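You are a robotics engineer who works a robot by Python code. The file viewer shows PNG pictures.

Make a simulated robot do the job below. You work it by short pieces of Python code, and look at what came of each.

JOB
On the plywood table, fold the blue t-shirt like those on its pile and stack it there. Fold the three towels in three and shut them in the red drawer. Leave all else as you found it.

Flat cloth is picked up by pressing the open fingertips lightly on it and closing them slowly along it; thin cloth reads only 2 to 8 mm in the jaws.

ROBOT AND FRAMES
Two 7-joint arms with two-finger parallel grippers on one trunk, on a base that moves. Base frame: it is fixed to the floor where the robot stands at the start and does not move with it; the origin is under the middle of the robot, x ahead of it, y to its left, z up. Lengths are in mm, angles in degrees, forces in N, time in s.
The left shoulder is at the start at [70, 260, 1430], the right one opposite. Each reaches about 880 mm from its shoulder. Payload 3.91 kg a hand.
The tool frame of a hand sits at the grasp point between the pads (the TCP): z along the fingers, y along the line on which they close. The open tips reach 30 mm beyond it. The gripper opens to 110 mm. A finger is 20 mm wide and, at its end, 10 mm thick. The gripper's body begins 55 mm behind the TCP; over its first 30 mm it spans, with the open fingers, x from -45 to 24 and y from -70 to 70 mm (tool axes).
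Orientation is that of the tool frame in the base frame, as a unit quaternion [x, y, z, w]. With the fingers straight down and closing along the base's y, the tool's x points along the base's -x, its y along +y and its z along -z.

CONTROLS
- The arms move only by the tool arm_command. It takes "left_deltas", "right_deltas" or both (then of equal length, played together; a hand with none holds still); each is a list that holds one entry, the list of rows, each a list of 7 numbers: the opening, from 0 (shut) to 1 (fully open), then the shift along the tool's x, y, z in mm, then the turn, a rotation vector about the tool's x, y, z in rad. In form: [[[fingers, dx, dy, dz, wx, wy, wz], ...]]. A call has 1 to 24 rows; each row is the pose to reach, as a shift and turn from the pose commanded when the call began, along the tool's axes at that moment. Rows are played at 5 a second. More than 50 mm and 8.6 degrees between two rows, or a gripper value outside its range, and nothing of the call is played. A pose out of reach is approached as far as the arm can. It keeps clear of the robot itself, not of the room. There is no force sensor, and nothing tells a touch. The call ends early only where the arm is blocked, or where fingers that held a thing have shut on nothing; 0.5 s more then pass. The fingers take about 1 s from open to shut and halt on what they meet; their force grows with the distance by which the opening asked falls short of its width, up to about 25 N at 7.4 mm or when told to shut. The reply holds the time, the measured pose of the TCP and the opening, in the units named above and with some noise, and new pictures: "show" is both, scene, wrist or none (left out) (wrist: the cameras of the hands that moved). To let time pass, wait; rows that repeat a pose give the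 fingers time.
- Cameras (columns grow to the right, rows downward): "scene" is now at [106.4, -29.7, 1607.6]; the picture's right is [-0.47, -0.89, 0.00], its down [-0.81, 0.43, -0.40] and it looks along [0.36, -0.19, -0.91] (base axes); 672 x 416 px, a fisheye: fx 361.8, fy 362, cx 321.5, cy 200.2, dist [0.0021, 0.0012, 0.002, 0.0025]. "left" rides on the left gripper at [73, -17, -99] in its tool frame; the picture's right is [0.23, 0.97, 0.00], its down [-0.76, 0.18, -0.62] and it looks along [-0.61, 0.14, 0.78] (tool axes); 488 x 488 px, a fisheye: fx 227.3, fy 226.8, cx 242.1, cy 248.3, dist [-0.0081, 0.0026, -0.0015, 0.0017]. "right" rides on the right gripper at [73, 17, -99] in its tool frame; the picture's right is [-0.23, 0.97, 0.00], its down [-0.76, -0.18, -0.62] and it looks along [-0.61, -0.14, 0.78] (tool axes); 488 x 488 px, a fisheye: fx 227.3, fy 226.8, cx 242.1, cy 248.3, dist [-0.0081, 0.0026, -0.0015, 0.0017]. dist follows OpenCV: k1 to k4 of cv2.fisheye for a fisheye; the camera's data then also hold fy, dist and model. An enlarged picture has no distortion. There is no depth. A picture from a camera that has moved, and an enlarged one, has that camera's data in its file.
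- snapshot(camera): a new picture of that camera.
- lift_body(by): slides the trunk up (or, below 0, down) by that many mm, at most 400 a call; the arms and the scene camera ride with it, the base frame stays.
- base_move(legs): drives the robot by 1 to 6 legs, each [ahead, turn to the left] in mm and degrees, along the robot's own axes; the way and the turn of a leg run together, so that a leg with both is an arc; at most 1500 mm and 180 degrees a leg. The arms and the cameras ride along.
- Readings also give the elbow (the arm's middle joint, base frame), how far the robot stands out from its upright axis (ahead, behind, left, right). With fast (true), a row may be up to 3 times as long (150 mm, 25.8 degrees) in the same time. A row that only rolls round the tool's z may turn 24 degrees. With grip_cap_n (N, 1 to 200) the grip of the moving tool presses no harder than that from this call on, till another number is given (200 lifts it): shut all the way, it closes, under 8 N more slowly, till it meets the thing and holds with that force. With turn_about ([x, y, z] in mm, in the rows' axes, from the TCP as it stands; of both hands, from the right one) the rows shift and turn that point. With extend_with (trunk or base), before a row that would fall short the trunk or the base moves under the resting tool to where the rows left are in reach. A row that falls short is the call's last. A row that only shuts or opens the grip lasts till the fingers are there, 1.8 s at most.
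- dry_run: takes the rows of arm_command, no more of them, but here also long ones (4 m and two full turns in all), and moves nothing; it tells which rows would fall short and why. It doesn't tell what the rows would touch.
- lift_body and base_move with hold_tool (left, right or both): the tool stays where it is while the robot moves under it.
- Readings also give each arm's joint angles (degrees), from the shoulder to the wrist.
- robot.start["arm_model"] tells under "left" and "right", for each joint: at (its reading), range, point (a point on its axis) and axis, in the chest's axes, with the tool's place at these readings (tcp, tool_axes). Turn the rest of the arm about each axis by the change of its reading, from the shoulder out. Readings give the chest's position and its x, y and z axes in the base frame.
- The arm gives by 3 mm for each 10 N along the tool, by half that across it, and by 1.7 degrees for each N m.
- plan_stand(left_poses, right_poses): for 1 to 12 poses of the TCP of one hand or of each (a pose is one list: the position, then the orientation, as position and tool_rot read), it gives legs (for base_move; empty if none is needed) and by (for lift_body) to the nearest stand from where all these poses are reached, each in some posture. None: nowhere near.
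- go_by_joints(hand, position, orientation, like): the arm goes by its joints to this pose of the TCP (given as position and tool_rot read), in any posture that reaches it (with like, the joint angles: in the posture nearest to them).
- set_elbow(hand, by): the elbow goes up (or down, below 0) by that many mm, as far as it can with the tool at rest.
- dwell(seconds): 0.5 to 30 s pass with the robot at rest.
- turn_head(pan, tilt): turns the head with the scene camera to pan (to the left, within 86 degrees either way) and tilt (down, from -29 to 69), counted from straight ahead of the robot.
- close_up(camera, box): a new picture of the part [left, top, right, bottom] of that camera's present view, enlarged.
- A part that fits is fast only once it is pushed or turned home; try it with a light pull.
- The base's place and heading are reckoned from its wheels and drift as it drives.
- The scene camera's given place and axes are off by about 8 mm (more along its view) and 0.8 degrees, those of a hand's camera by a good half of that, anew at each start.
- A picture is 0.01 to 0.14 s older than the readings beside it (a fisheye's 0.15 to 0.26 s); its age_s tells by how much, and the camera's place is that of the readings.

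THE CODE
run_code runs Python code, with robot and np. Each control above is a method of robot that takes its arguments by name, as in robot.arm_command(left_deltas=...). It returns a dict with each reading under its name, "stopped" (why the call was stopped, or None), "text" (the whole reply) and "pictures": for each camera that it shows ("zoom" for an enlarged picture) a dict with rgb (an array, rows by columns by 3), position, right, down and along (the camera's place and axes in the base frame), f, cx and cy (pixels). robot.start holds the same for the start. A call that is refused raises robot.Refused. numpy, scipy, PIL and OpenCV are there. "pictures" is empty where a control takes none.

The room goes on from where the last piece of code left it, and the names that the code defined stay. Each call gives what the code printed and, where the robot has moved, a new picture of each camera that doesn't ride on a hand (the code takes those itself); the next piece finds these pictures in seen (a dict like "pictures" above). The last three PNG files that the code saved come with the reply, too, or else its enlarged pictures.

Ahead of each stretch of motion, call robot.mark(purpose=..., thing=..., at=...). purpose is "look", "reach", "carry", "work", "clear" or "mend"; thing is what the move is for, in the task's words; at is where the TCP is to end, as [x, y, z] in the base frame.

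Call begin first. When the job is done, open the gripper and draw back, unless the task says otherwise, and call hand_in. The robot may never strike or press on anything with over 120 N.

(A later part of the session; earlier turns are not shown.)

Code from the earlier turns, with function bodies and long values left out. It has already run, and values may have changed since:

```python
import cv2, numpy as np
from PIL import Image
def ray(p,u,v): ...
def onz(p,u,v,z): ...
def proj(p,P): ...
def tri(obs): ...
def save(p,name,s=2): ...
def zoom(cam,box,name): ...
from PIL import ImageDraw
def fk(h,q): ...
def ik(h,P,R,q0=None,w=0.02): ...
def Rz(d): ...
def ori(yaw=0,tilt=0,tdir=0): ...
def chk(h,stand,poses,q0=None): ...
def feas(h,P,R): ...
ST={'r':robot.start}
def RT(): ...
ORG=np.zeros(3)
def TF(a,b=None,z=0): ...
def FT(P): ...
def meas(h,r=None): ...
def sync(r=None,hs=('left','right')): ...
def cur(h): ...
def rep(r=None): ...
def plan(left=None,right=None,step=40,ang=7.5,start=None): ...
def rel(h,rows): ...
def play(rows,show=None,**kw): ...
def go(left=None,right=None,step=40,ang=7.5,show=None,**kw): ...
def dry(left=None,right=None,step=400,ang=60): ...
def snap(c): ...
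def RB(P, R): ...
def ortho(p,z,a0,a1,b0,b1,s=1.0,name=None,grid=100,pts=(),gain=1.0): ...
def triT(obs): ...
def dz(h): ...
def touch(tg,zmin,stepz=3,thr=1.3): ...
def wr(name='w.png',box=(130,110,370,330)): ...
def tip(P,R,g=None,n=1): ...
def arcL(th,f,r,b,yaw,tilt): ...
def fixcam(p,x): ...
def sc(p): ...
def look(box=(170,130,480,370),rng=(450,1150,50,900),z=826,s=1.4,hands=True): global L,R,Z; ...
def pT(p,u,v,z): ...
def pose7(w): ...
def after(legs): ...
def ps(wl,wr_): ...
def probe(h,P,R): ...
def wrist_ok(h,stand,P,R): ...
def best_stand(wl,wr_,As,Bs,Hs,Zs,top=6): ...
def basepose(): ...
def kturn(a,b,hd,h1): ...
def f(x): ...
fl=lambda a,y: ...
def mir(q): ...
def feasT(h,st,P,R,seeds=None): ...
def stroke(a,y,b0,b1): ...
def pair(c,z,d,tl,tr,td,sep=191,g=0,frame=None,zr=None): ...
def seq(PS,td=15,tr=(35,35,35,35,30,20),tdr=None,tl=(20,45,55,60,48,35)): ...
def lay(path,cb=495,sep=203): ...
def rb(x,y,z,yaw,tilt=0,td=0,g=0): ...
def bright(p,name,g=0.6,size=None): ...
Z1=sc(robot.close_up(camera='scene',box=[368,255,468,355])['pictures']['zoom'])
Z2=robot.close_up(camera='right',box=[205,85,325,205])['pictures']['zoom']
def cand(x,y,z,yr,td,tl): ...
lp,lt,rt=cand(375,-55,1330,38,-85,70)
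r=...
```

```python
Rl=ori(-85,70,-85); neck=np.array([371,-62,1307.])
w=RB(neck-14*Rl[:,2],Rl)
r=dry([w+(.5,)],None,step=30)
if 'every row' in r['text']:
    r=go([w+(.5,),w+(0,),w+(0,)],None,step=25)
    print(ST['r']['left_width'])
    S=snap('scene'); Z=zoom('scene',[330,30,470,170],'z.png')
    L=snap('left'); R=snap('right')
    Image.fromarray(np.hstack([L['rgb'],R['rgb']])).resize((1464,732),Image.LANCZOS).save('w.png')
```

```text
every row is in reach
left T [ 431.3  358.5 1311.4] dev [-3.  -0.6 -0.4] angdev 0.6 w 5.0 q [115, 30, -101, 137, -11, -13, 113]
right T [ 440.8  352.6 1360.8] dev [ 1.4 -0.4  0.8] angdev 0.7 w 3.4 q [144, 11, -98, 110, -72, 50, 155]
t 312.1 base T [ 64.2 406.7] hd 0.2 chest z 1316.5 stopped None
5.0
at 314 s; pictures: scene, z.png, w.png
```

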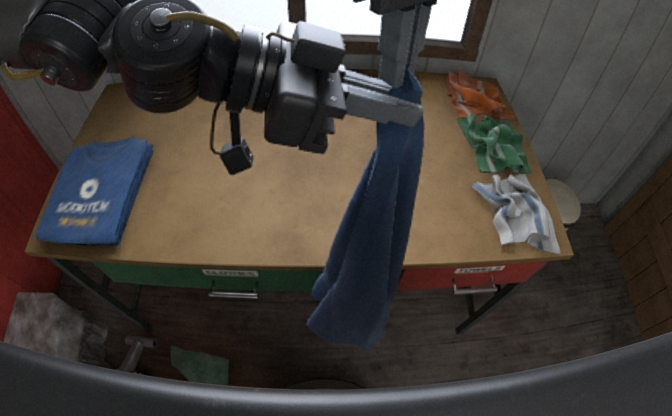

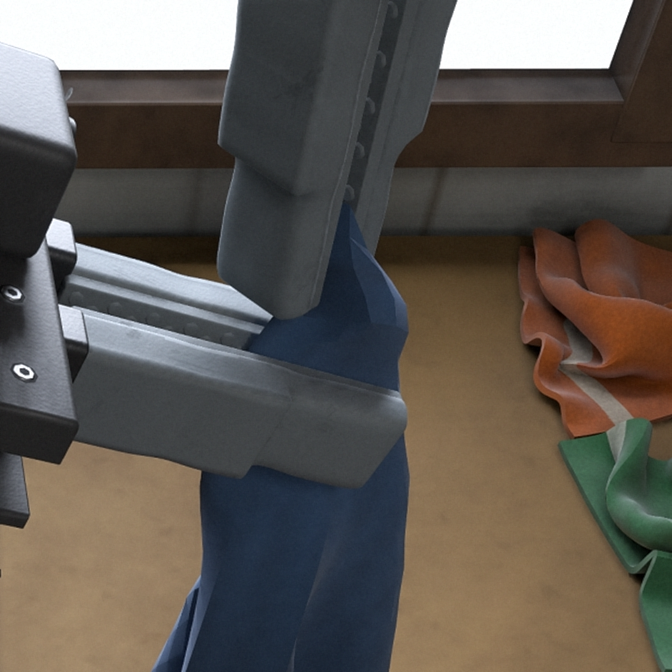

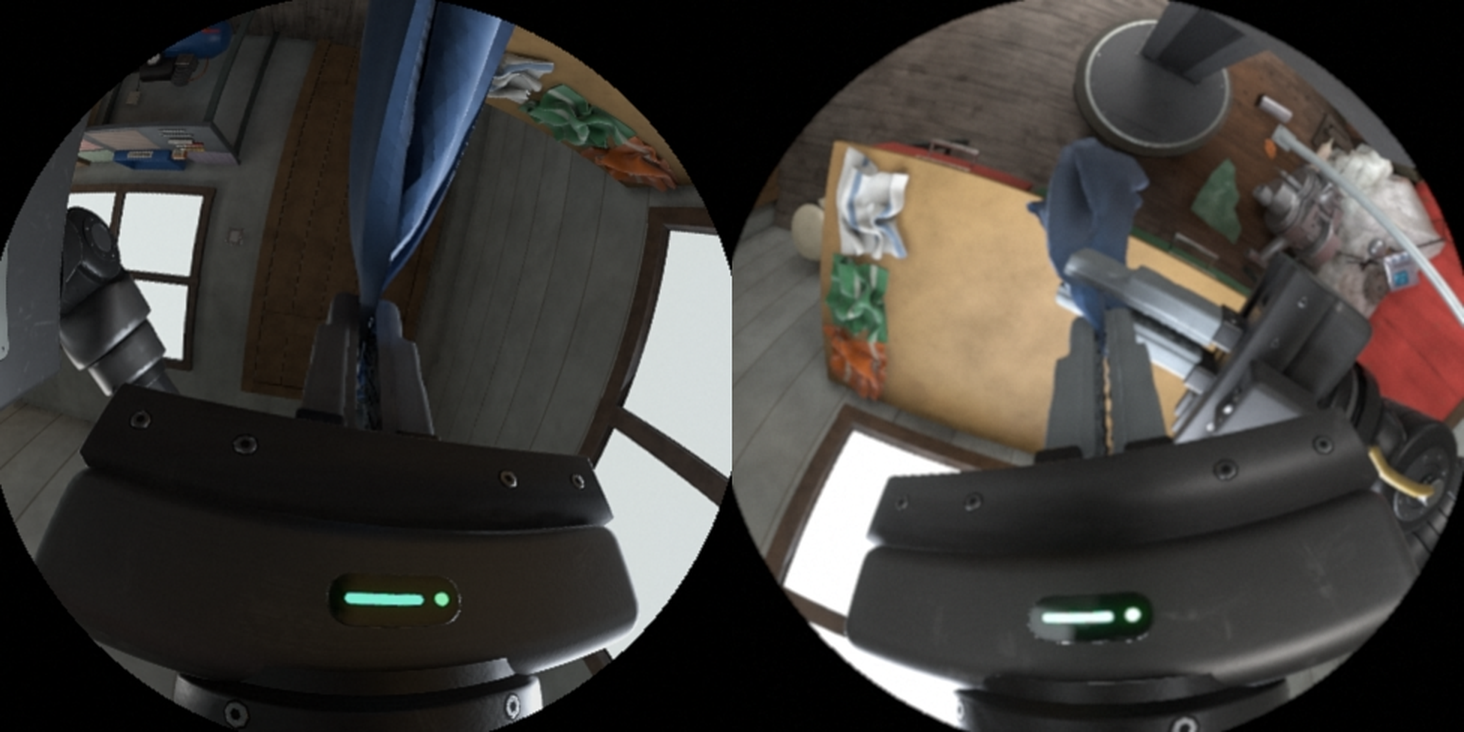

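```python
Pr,Rr=cur('right'); Pl,Rl_=cur('left')
r=go(None,[(Pr,None,.3),(Pr,None,.3),(Pr+[0,-10,30],None,.35)],step=30)
def rbt(x,y,z,yaw,tilt,td,g):
    R_=ori(yaw,tilt,td); return RB(np.array([x,y,z])-30*R_[:,2],R_)+(g,)
wl=[rbt(375,-50,1320,-95,62,-95,0),rbt(375,10,1400,-130,40,-130,0)]
wr_=[rbt(380,-190,1300,60,5,90,.45),rbt(380,-200,1000,85,35,85,.55)]
r=dry(wl,wr_,step=40,ang=10)
if 'every row' in r['text']:
    robot.mark(purpose='mend',thing='blue t-shirt',at=TF(wr_[-1][0]).tolist())
    r=go(wl,wr_,step=35,ang=6)
    S=snap('scene'); bright(S,'s.png',0.75)
    L=snap('left'); R=snap('right')
    Image.fromarray(np.hstack([L['rgb'],R['rgb']])).resize((1464,732),Image.LANCZOS).save('w.png')
```

```text
left T [ 433.6  358.9 1311.6] dev [-0.7 -0.2 -0.2] angdev 0.2 w 4.8 q [115, 30, -101, 137, -11, -13, 113]
right T [ 438.7  342.7 1390. ] dev [-0.6 -0.3  0. ] angdev 0.3 w 38.4 q [150, 12, -101, 107, -71, 56, 151]
t 315.9 base T [ 64.2 406.7] hd 0.2 chest z 1317.3 stopped None
every row is in reach
left T [ 451.2  430.6 1422.7] dev [-0.3 -2.2 -0.3] angdev 0.3 w 4.8 q [138, 24, -106, 100, -25, 68, 86]
right T [ 443.1  190.6 1025. ] dev [-0.4 -0.3  0.4] angdev 0.2 w 61.2 q [96, 60, -118, 134, -38, -3, 71]
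t 320.3 base T [ 64.2 406.7] hd 0.2 chest z 1316.2 stopped None
at 322 s; pictures: scene, s.png, w.png
```

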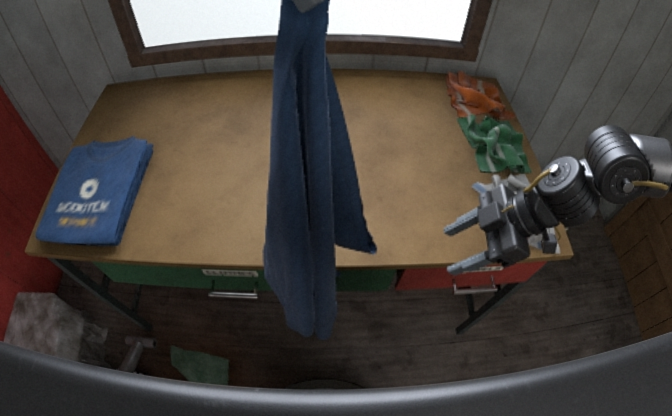

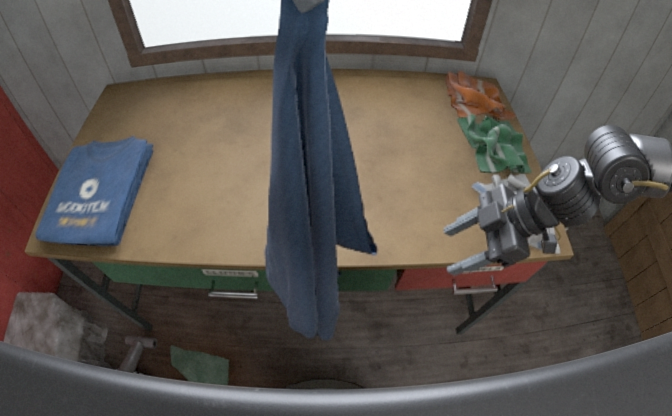

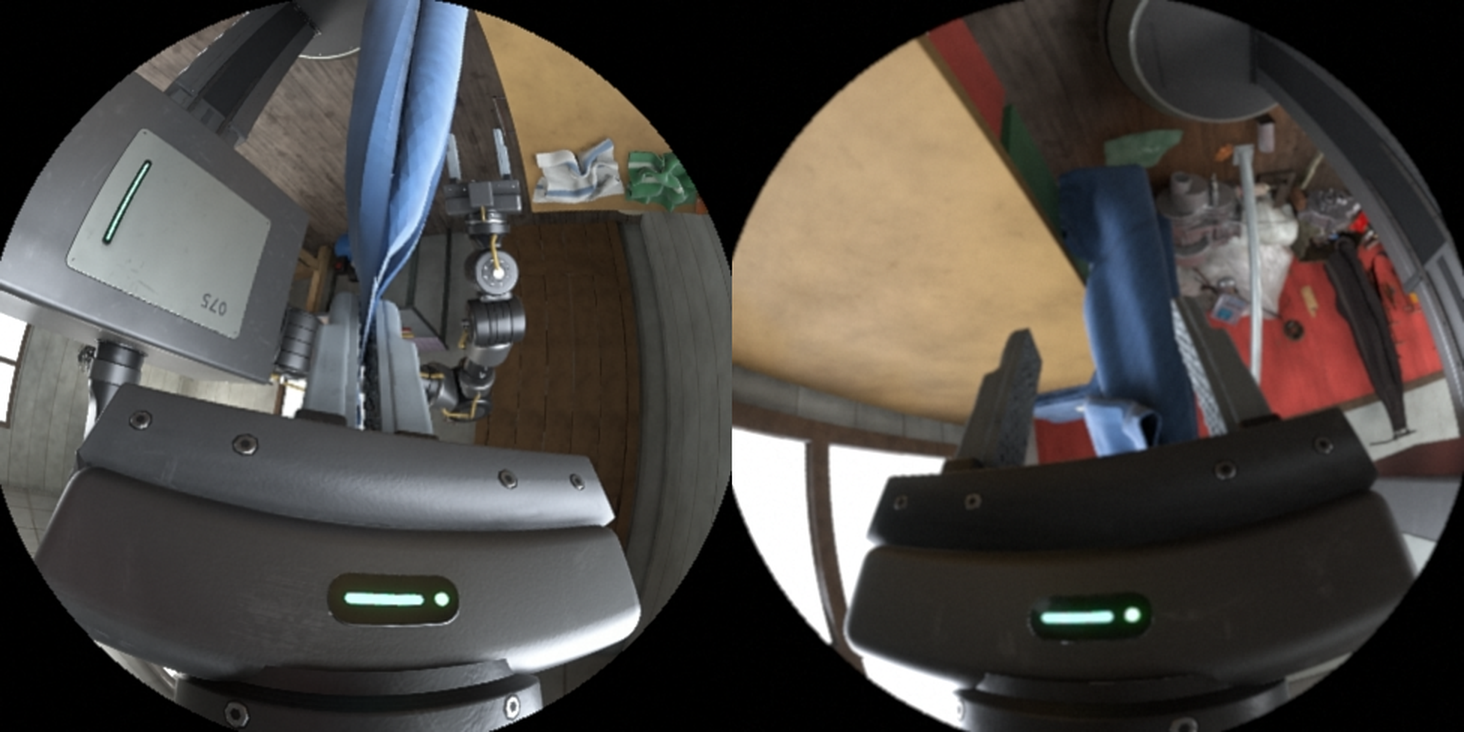

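```python
Z1=sc(robot.close_up(camera='scene',box=[320,195,400,275])['pictures']['zoom']); bright(Z1,'z1.png',0.6)
Z2=robot.close_up(camera='right',box=[210,220,310,320])['pictures']['zoom']; bright(Z2,'z2.png',0.8)
```

```text
at 322 s; pictures: z1.png, z2.png
```

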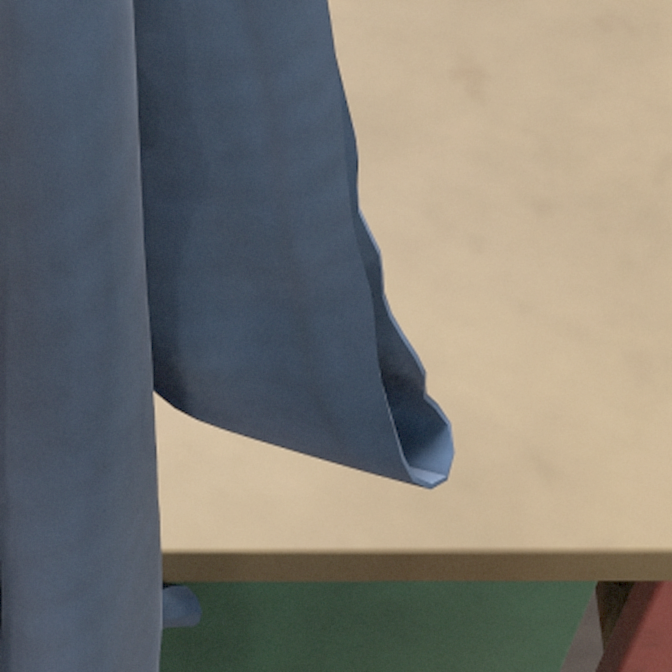

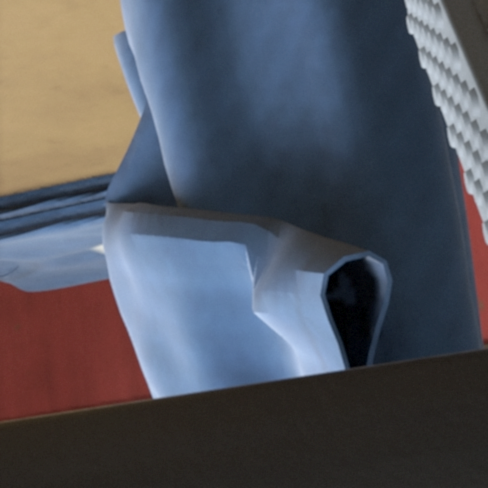

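```python
for a,b in (((432,487),(370,252)),((410,483),(390,272)),((452,440),(323,275)),((385,400),(372,350)),((426,392),(340,350))):
    print(triT([(Z1,*a),(Z2,*b)]))
```

```text
(array([ 427.8,  339.2, 1022. ]), array([0.8, 0.8]))
(array([ 425. ,  344.7, 1027.4]), array([0.2, 0.2]))
(array([ 438.6,  334.5, 1025.7]), array([2.2, 2.2]))
(array([ 434.1,  351.1, 1045.6]), array([1., 1.]))
(array([ 439.3,  342. , 1044. ]), array([1.2, 1.2]))
at 322 s; pictures: none, as the robot has not moved
```

```python
Rr=ori(68,48,68); T=np.array([440,363,1024.])
wr_=[tip(T-60*Rr[:,2],Rr,.55),tip(T,Rr,.5)]
r=dry(None,wr_,step=40,ang=10)
if 'every row' in r['text']:
    r=go(None,wr_,step=25,ang=6)
    Z1=sc(robot.close_up(camera='scene',box=[330,185,430,285])['pictures']['zoom']); bright(Z1,'z1.png',0.6)
    Z2=robot.close_up(camera='right',box=[160,130,330,300])['pictures']['zoom']; bright(Z2,'z2.png',0.8)
```

```text
right hand would fall short: row 3, 4, 5 (row 3: joint 4 at its end (1 is at the shoulder); short by 20.0 mm and 3.0 degrees; another posture of the arm reaches the last pose; with extend_with the robot looks for a place from which the rows are in reach)
at 322 s; pictures: scene
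```

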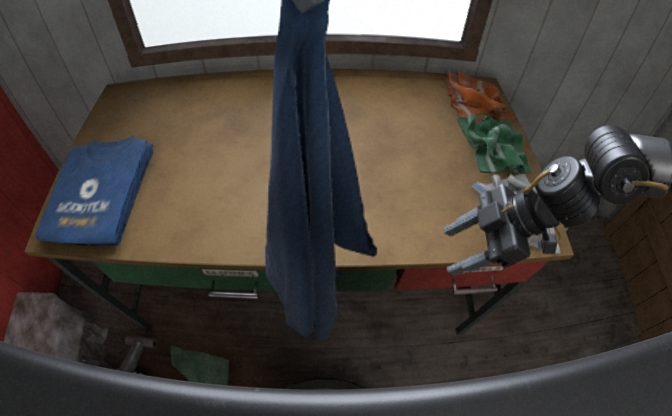

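```python
Rr=ori(75,44,88); T=np.array([438,363,1024.])
wr_=[tip(T-60*Rr[:,2],Rr,.55),tip(T,Rr,.5)]
r=dry(None,wr_,step=40,ang=10)
if 'every row' in r['text']:
    r=go(None,wr_,step=25,ang=6)
    Z1=sc(robot.close_up(camera='scene',box=[330,185,430,285])['pictures']['zoom']); bright(Z1,'z1.png',0.6)
    Z2=robot.close_up(camera='right',box=[160,130,330,300])['pictures']['zoom']; bright(Z2,'z2.png',0.8)
```

```text
every row is in reach
left T [ 451.1  431.3 1422.7] dev [-0.4 -1.5 -0.3] angdev 0.3 w 4.8 q [138, 24, -106, 100, -25, 68, 86]
right T [ 436.5  342.2 1046.9] dev [-0.8  0.   1.3] angdev 0.2 w 54.2 q [90, 39, -113, 134, -28, -15, 96]
t 324.8 base T [ 64.2 406.7] hd 0.2 chest z 1317.7 stopped None
at 326 s; pictures: scene, z1.png, z2.png
```

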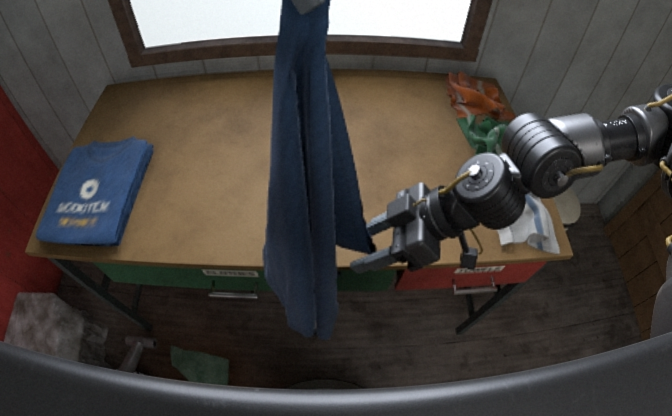

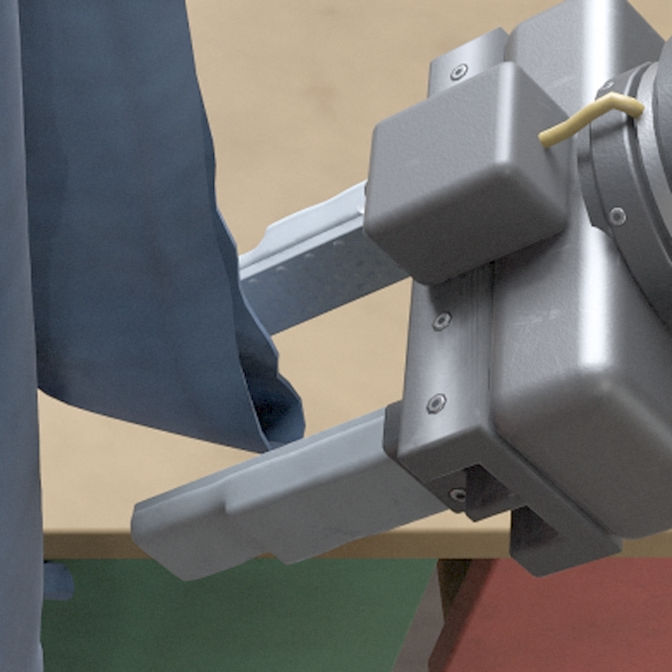

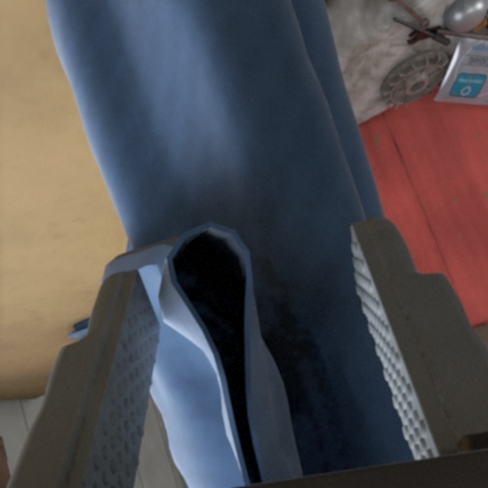

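```python
Pr,Rr=cur('right')
r=go(None,[(Pr,None,0),(Pr,None,0)])
print(ST['r']['right_width'])
if ST['r']['right_width']>1:
    wl=[tip((440,560,1300),ori(-110,32,-110),0),tip((440,665,1200),ori(-90,25,-90),0)]
    wr_=[tip((440,330,1100),ori(82,35,88),0),tip((440,290,1200),ori(90,25,90),0)]
    r=dry(wl,wr_,step=40,ang=10)
    if 'every row' in r['text']:
        robot.mark(purpose='mend',thing='blue t-shirt',at=TF(wl[-1][0]).tolist())
        r=go(wl,wr_,step=25,ang=6)
        S=snap('scene'); Image.fromarray((255*(S['rgb']/255.)**.7).astype(np.uint8)).resize((1344,832),Image.LANCZOS).save('s.png')
        L=snap('left'); R=snap('right')
        Image.fromarray(np.hstack([L['rgb'],R['rgb']])).resize((1464,732),Image.LANCZOS).save('w.png')
```

```text
left T [ 451.1  431.2 1422.7] dev [-0.4 -1.6 -0.3] angdev 0.3 w 4.8 q [138, 24, -106, 100, -25, 68, 86]
right T [ 436.2  341.8 1046.6] dev [-1.1 -0.4  1. ] angdev 0.2 w 2.9 q [90, 39, -113, 134, -28, -15, 96]
t 326.7 base T [ 64.2 406.7] hd 0.2 chest z 1317.7 stopped None
2.9
every row is in reach
left T [ 438.2  676.6 1226.8] dev [-1.8 -1.1 -0.4] angdev 0.3 w 4.8 q [142, 60, -123, 135, -54, 32, 84]
right T [ 438.5  278.5 1229.2] dev [-1.5  1.2  2. ] angdev 0.4 w 2.9 q [129, 40, -106, 137, -48, 21, 108]
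t 329.9 base T [ 64.2 406.7] hd 0.2 chest z 1316.8 stopped None
at 332 s; pictures: scene, s.png, w.png
```

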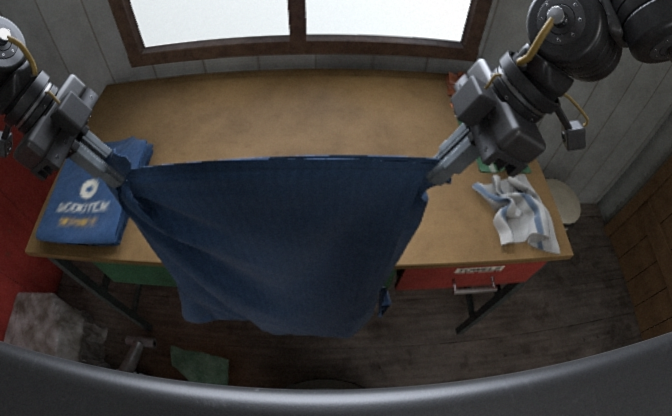

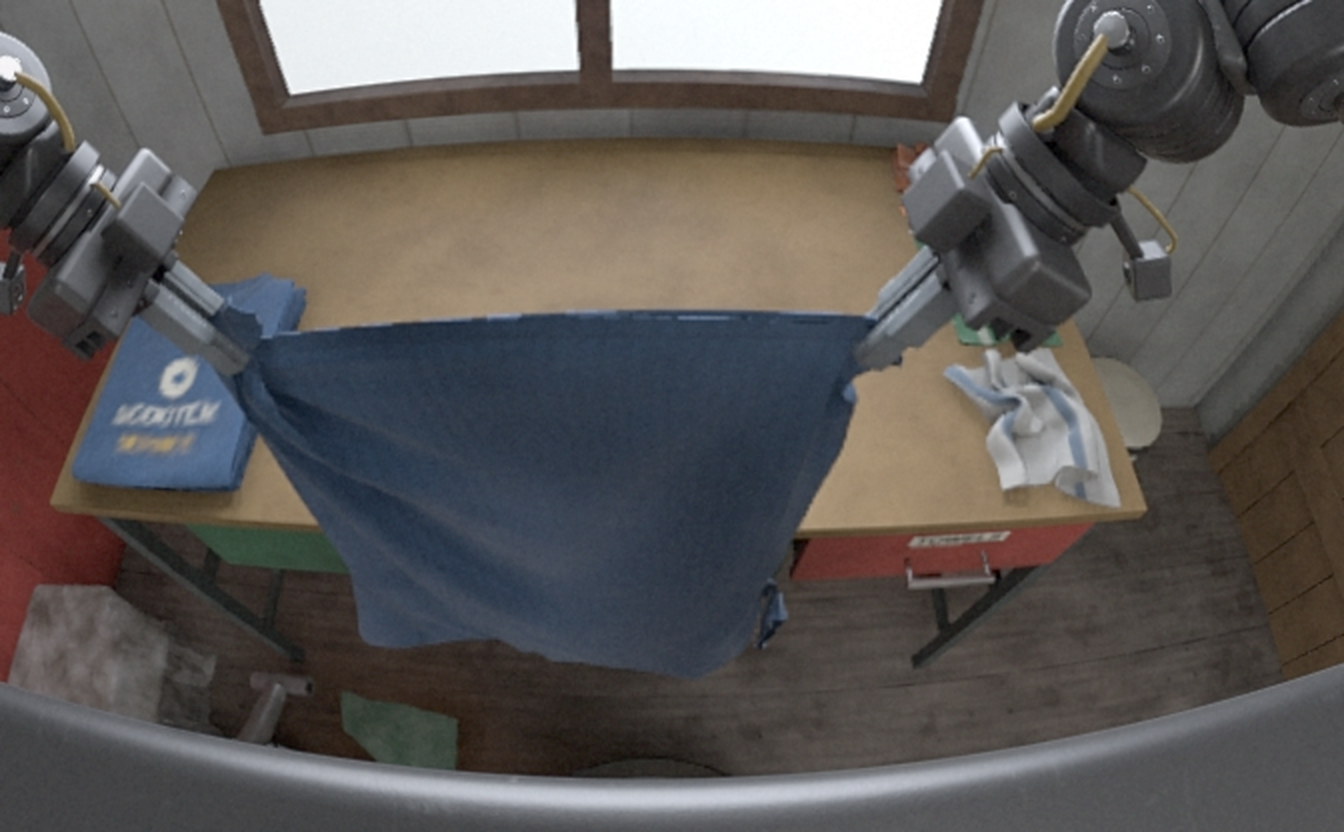

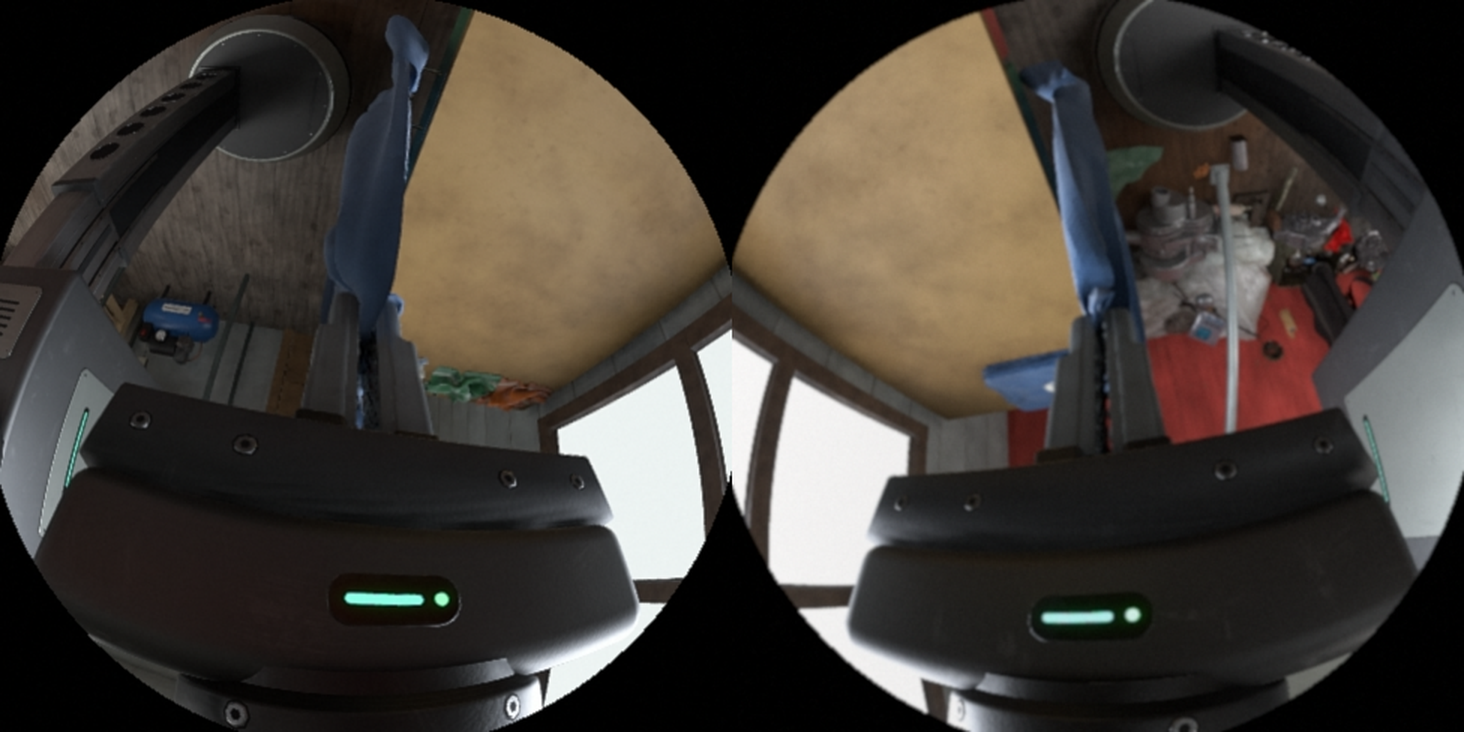

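```python
def orthoV(p,a,z0,z1,b0,b1,s,name,grid=50,g=0.6):
    W=int((b1-b0)*s); H=int((z1-z0)*s)
    bb=b1-(np.arange(W)+.5)/s; zz=z1-(np.arange(H)+.5)/s
    Zz,B=np.meshgrid(zz,bb,indexing='ij')
    P=np.stack([np.full_like(B,a),B,Zz],-1)@RT().T+ORG
    uv=proj(p,P).astype(np.float32)
    im=cv2.remap(p['rgb'],uv[...,0],uv[...,1],cv2.INTER_CUBIC); im=(255*(im/255.)**g).astype(np.uint8)
    I=Image.fromarray(im); d=ImageDraw.Draw(I,'RGBA')
    for z in range(int(np.ceil(z0/grid))*grid,int(z1)+1,grid):
        y=(z1-z)*s; d.line([(0,y),(W,y)],fill=(255,255,0,60)); d.text((2,y+1),str(z),fill=(255,255,0,255))
    for b in range(int(np.ceil(b0/grid))*grid,int(b1)+1,grid):
        x=(b1-b)*s; d.line([(x,0),(x,H)],fill=(255,255,0,60)); d.text((x+2,2),str(b),fill=(255,255,0,255))
    I.save(name)
Z=sc(robot.close_up(camera='scene',box=[90,80,460,400])['pictures']['zoom']); bright(Z,'z.png',0.6)
orthoV(Z,440,400,1280,120,850,1.15,'o.png')
```

```text
at 333 s; pictures: z.png, o.png
```

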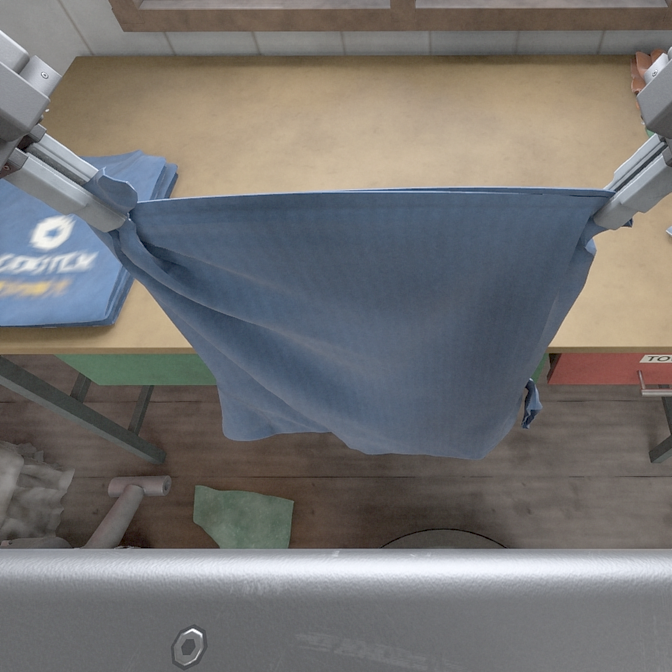

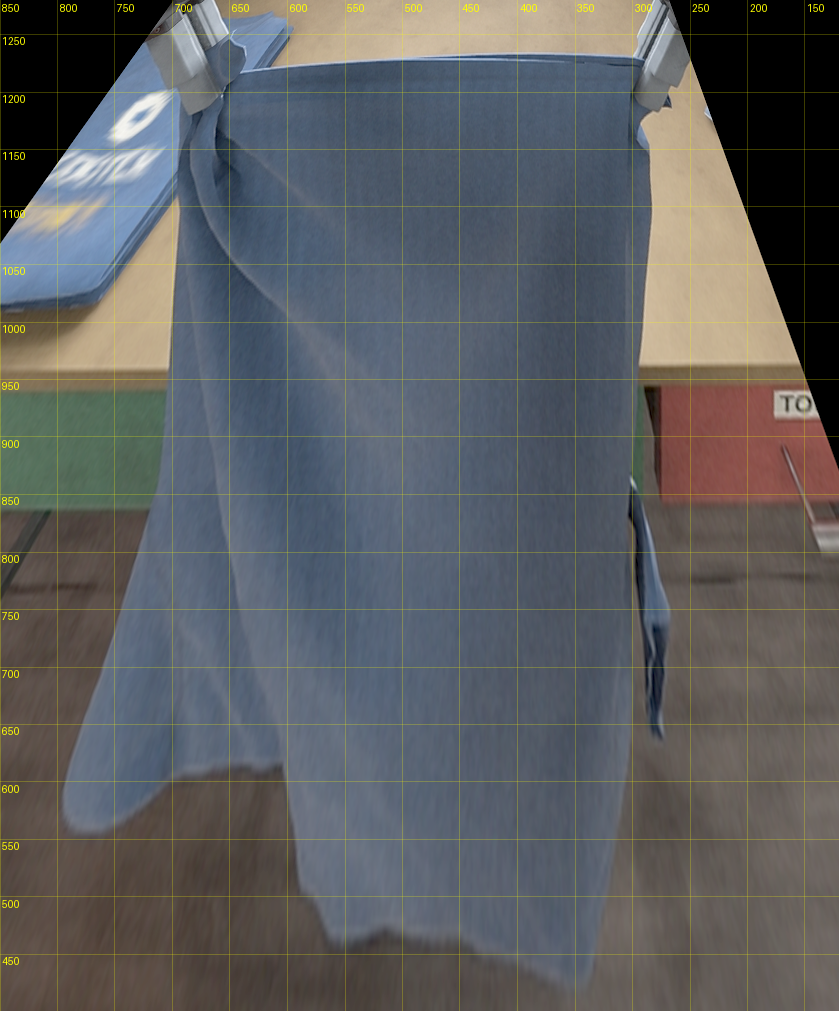

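```python
def hp(a,z,lean,sep=366,cb=478,inw=22):
    t=np.hypot(lean,inw); d=np.degrees(np.arctan2(inw,lean))
    return tip((a,cb+sep/2,z),ori(-90,t,-d),0),tip((a,cb-sep/2,z),ori(90,t,d),0)
W=[hp(540,1110,4),hp(650,990,8),hp(745,890,15)]
wl=[w[0] for w in W]; wr_=[w[1] for w in W]
r=dry(wl,wr_,step=40,ang=10)
if 'every row' in r['text']:
    robot.mark(purpose='mend',thing='blue t-shirt',at=TF(1090,660,915).tolist())
    r=go(wl,wr_,step=30,ang=6)
    if r['stopped'] is None:
        r=robot.base_move(legs=[[320,0]]); sync(r); rep()
        look(box=(200,140,460,400),rng=(450,1220,100,900),z=828,s=1.25)
```

```text
every row is in reach
left T [734.8 670.7 917.6] dev [-2.6 -1.4  0.8] angdev 0.3 w 4.8 q [86, 30, -122, 66, -30, 16, 46]
right T [735.9 285.1 919.1] dev [-1.5  1.2  2.3] angdev 0.3 w 2.9 q [86, 17, -123, 67, -30, 9, 58]
t 336.8 base T [ 64.1 406.7] hd 0.2 chest z 1316.9 stopped None
left T [1067.2  663.1  916.2] dev [0. 0. 0.] angdev 0.0 w 4.8 q [86, 30, -122, 66, -30, 16, 46]
right T [1064.5  277.   917.6] dev [0. 0. 0.] angdev 0.0 w 2.9 q [86, 17, -123, 67, -30, 9, 58]
t 339.7 base T [396.8 405.1] hd -0.4 chest z 1316.9 stopped None
at 340 s; pictures: scene, z.png, o.png, w.png
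```

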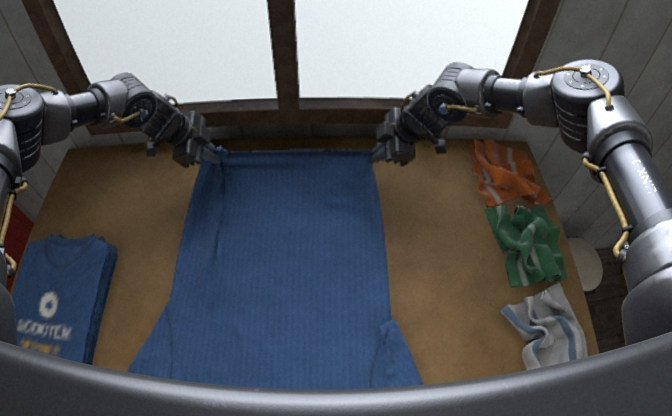

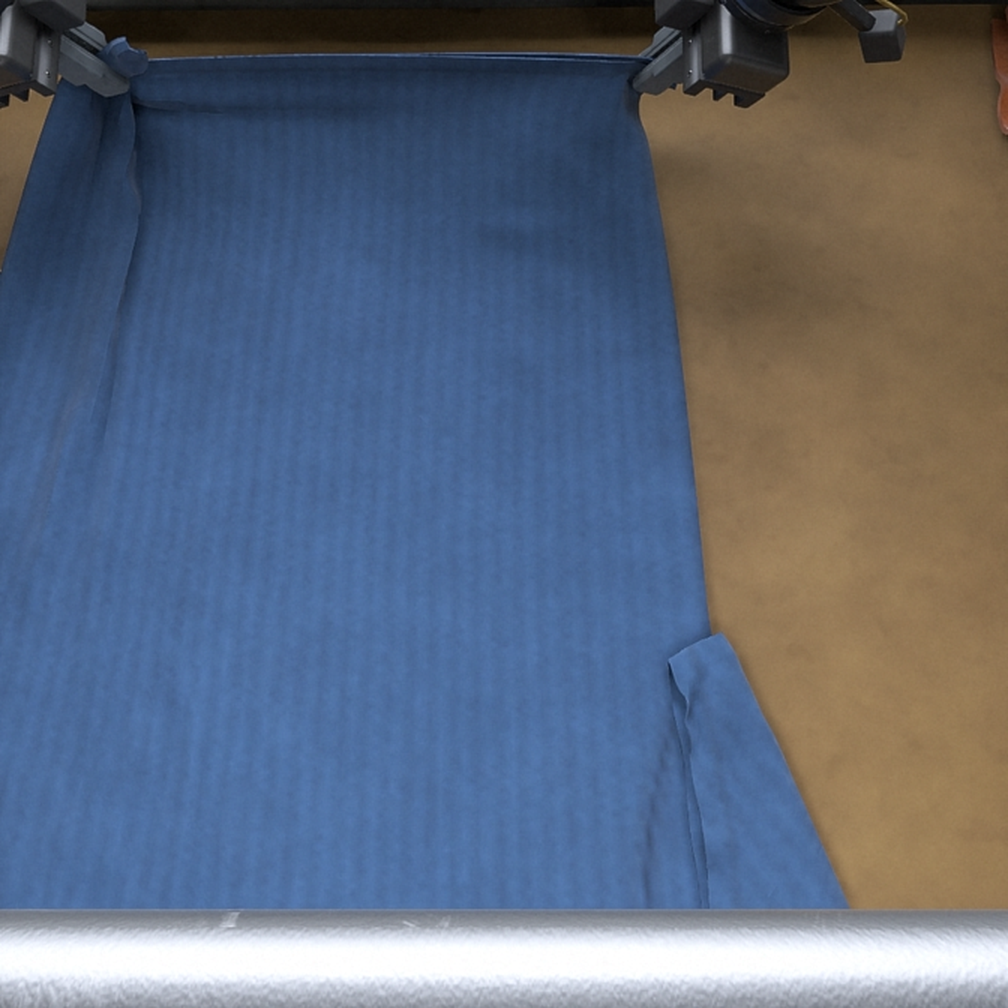

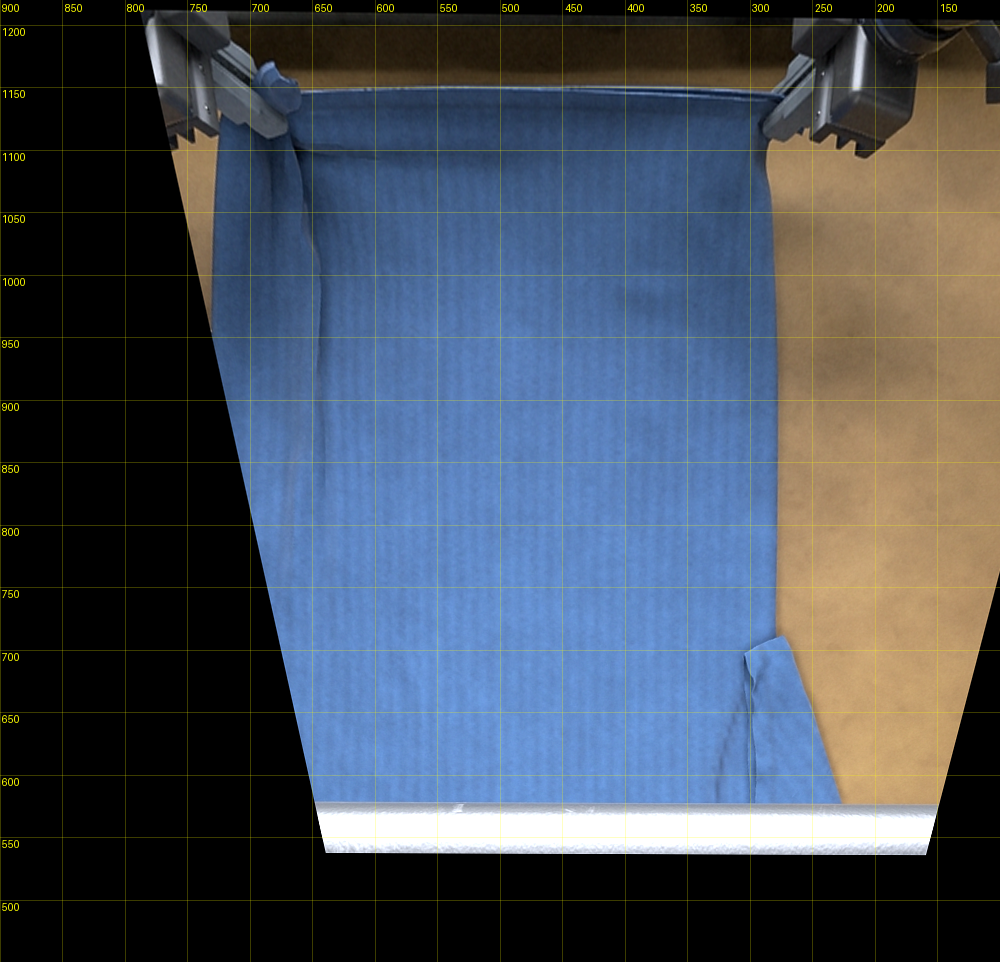

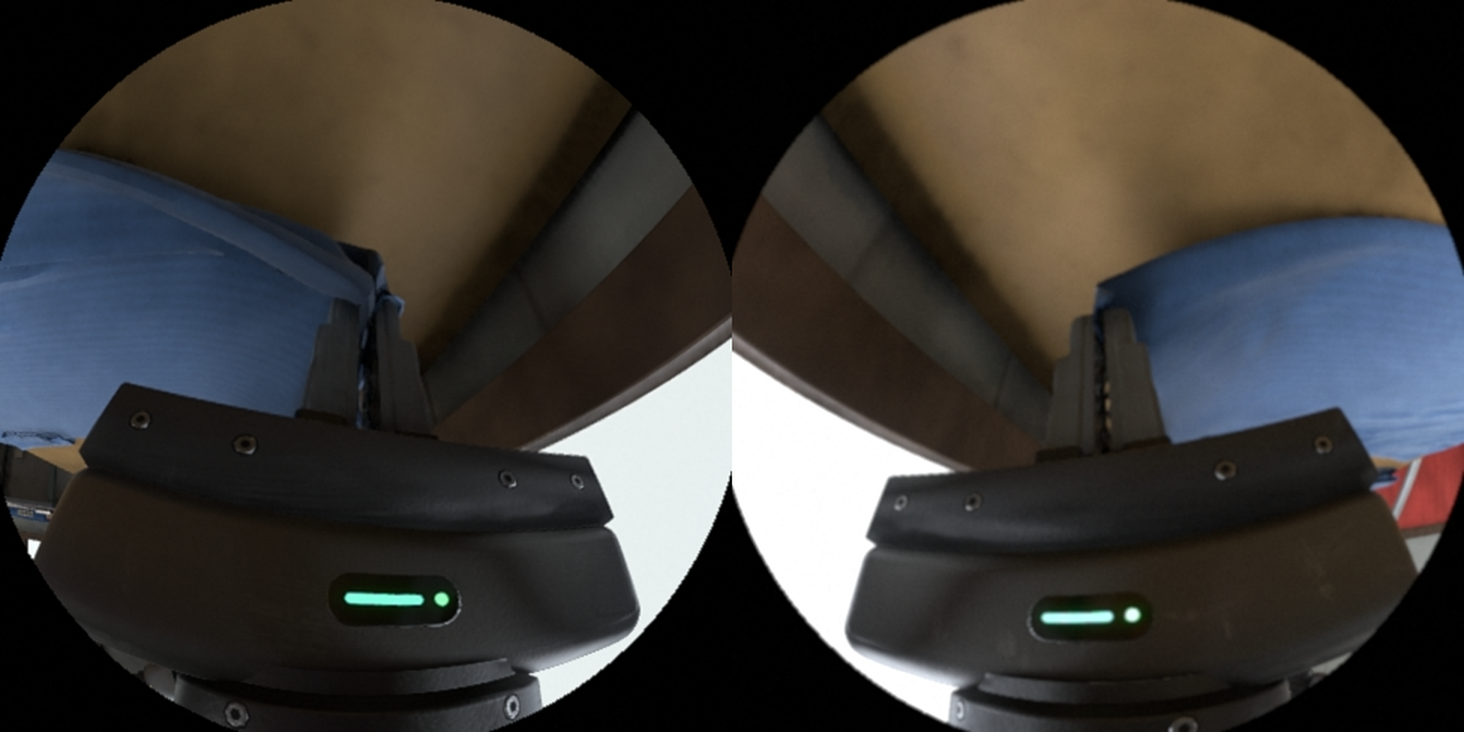

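```python
Z=sc(robot.close_up(camera='scene',box=[110,130,390,410])['pictures']['zoom']); bright(Z,'z.png',0.75,1008)
ortho(Z,826,550,1200,250,950,1.4,'o.png',grid=50,gain=1.4);
```

```text
at 340 s; pictures: z.png, o.png
```

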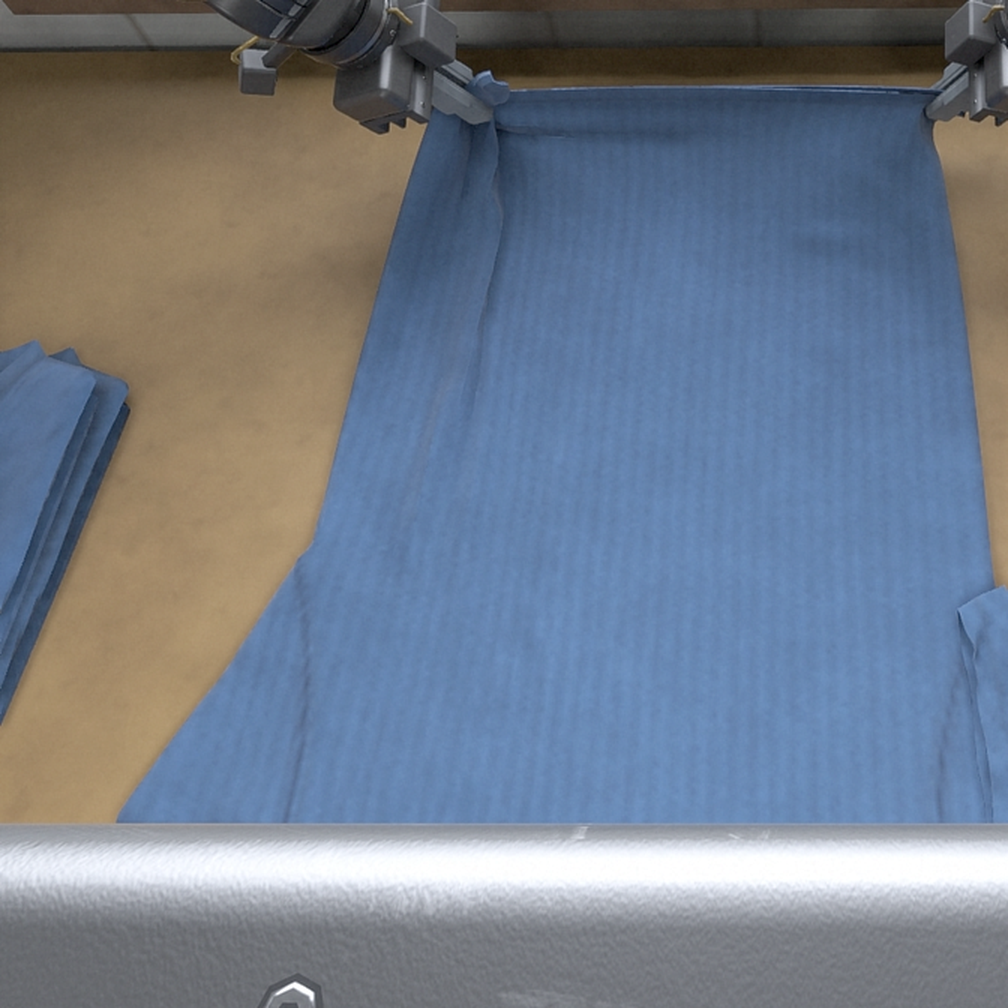

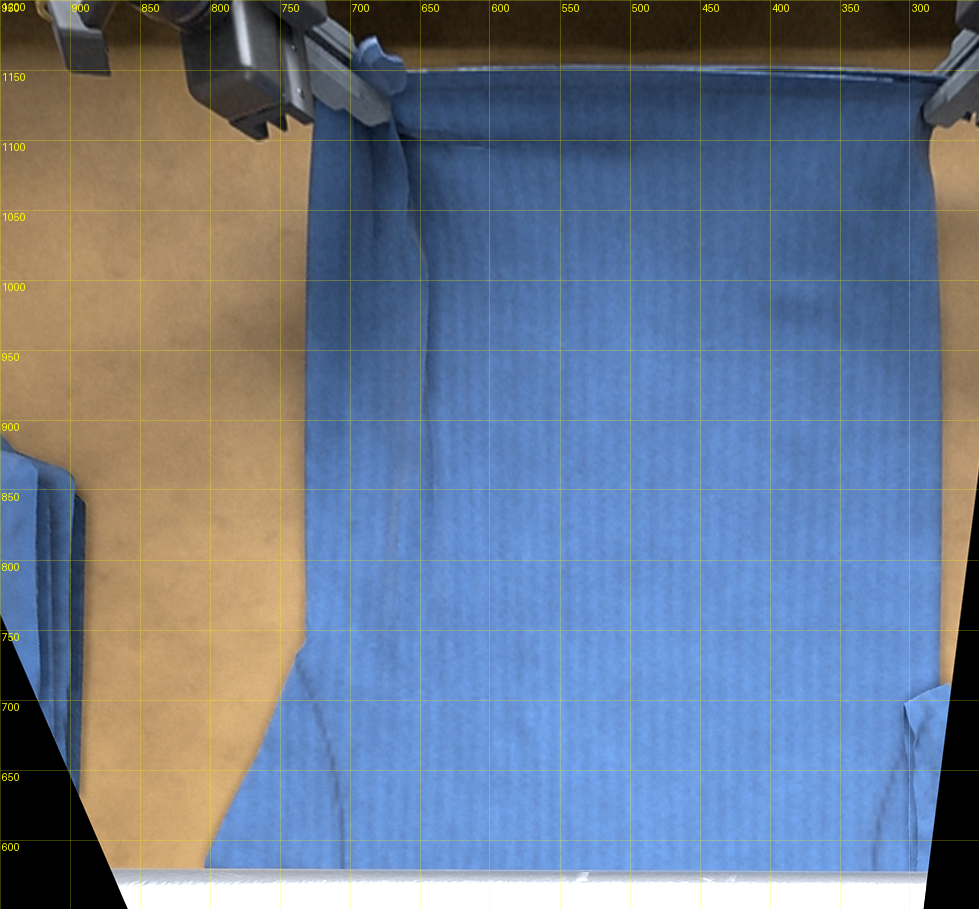

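```python
def hp2(a,z,lean,g,bl=652,br=287,inw=22,da=0):
    t=np.hypot(lean,inw); d=np.degrees(np.arctan2(inw,lean))
    return tip((a-da,bl,z),ori(-90,t,-d),g),tip((a,br,z),ori(90,t,d),g)
W=[hp2(1100,870,17,0,da=10),hp2(1116,836,18,0,da=20),hp2(1118,836,18,.3,da=20)+(),hp2(1118,836,18,.3,da=20)]
W2=[hp2(1125,875,18,.3,bl=670,br=270,da=15),hp2(1050,940,10,.4,bl=760,br=180,inw=10)]
wl=[w[0] for w in W+W2]; wr_=[w[1] for w in W+W2]
r=dry(wl,wr_,step=40,ang=10)
if 'every row' in r['text']:
    r=go(wl[:4],wr_[:4],step=20,ang=6)
    robot.mark(purpose='clear',thing='blue t-shirt',at=TF(wl[-1][0]).tolist())
    r=go(wl[4:],wr_[4:],step=35,ang=6)
    Zh=sc(robot.close_up(camera='scene',box=[160,130,280,250])['pictures']['zoom']); bright(Zh,'zh.png',0.75)
    robot.mark(purpose='mend',thing='blue t-shirt',at=TF(850,800,970).tolist())
    r=robot.base_move(legs=[[-200,-20],[0,20]]); sync(r); rep()
    look(box=(150,120,470,400),rng=(400,1220,80,950),z=826,s=1.15,hands=False)
```

```text
every row is in reach
left T [1088.3  664.1  863.2] dev [-0.6  1.1  0.8] angdev 0.2 w 32.6 q [78, 26, -121, 54, -24, 17, 42]
right T [1108.3  275.5  863.2] dev [-0.6 -0.5  0.8] angdev 0.2 w 32.9 q [77, 8, -124, 42, -25, 18, 52]
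t 342.7 base T [396.7 405.2] hd -0.4 chest z 1316.9 stopped None
left T [1044.2  765.8  970.1] dev [-0.7  0.7  1. ] angdev 0.2 w 43.7 q [96, 36, -127, 70, -45, 17, 41]
right T [1043.8  174.7  969.8] dev [-1.  -0.2  0.7] angdev 0.3 w 44.4 q [96, 23, -126, 74, -44, 12, 56]
t 345.3 base T [396.7 405.2] hd -0.4 chest z 1318.2 stopped None
left T [849.5 798.4 970.8] dev [0. 0. 0.] angdev 0.0 w 43.7 q [96, 36, -127, 70, -45, 17, 41]
right T [845.6 207.4 969.1] dev [0. 0. 0.] angdev 0.0 w 44.4 q [96, 23, -126, 74, -44, 11, 56]
t 348.2 base T [195.6 441.7] hd -0.6 chest z 1318.2 stopped None
at 348 s; pictures: scene, zh.png, z.png, o.png
```

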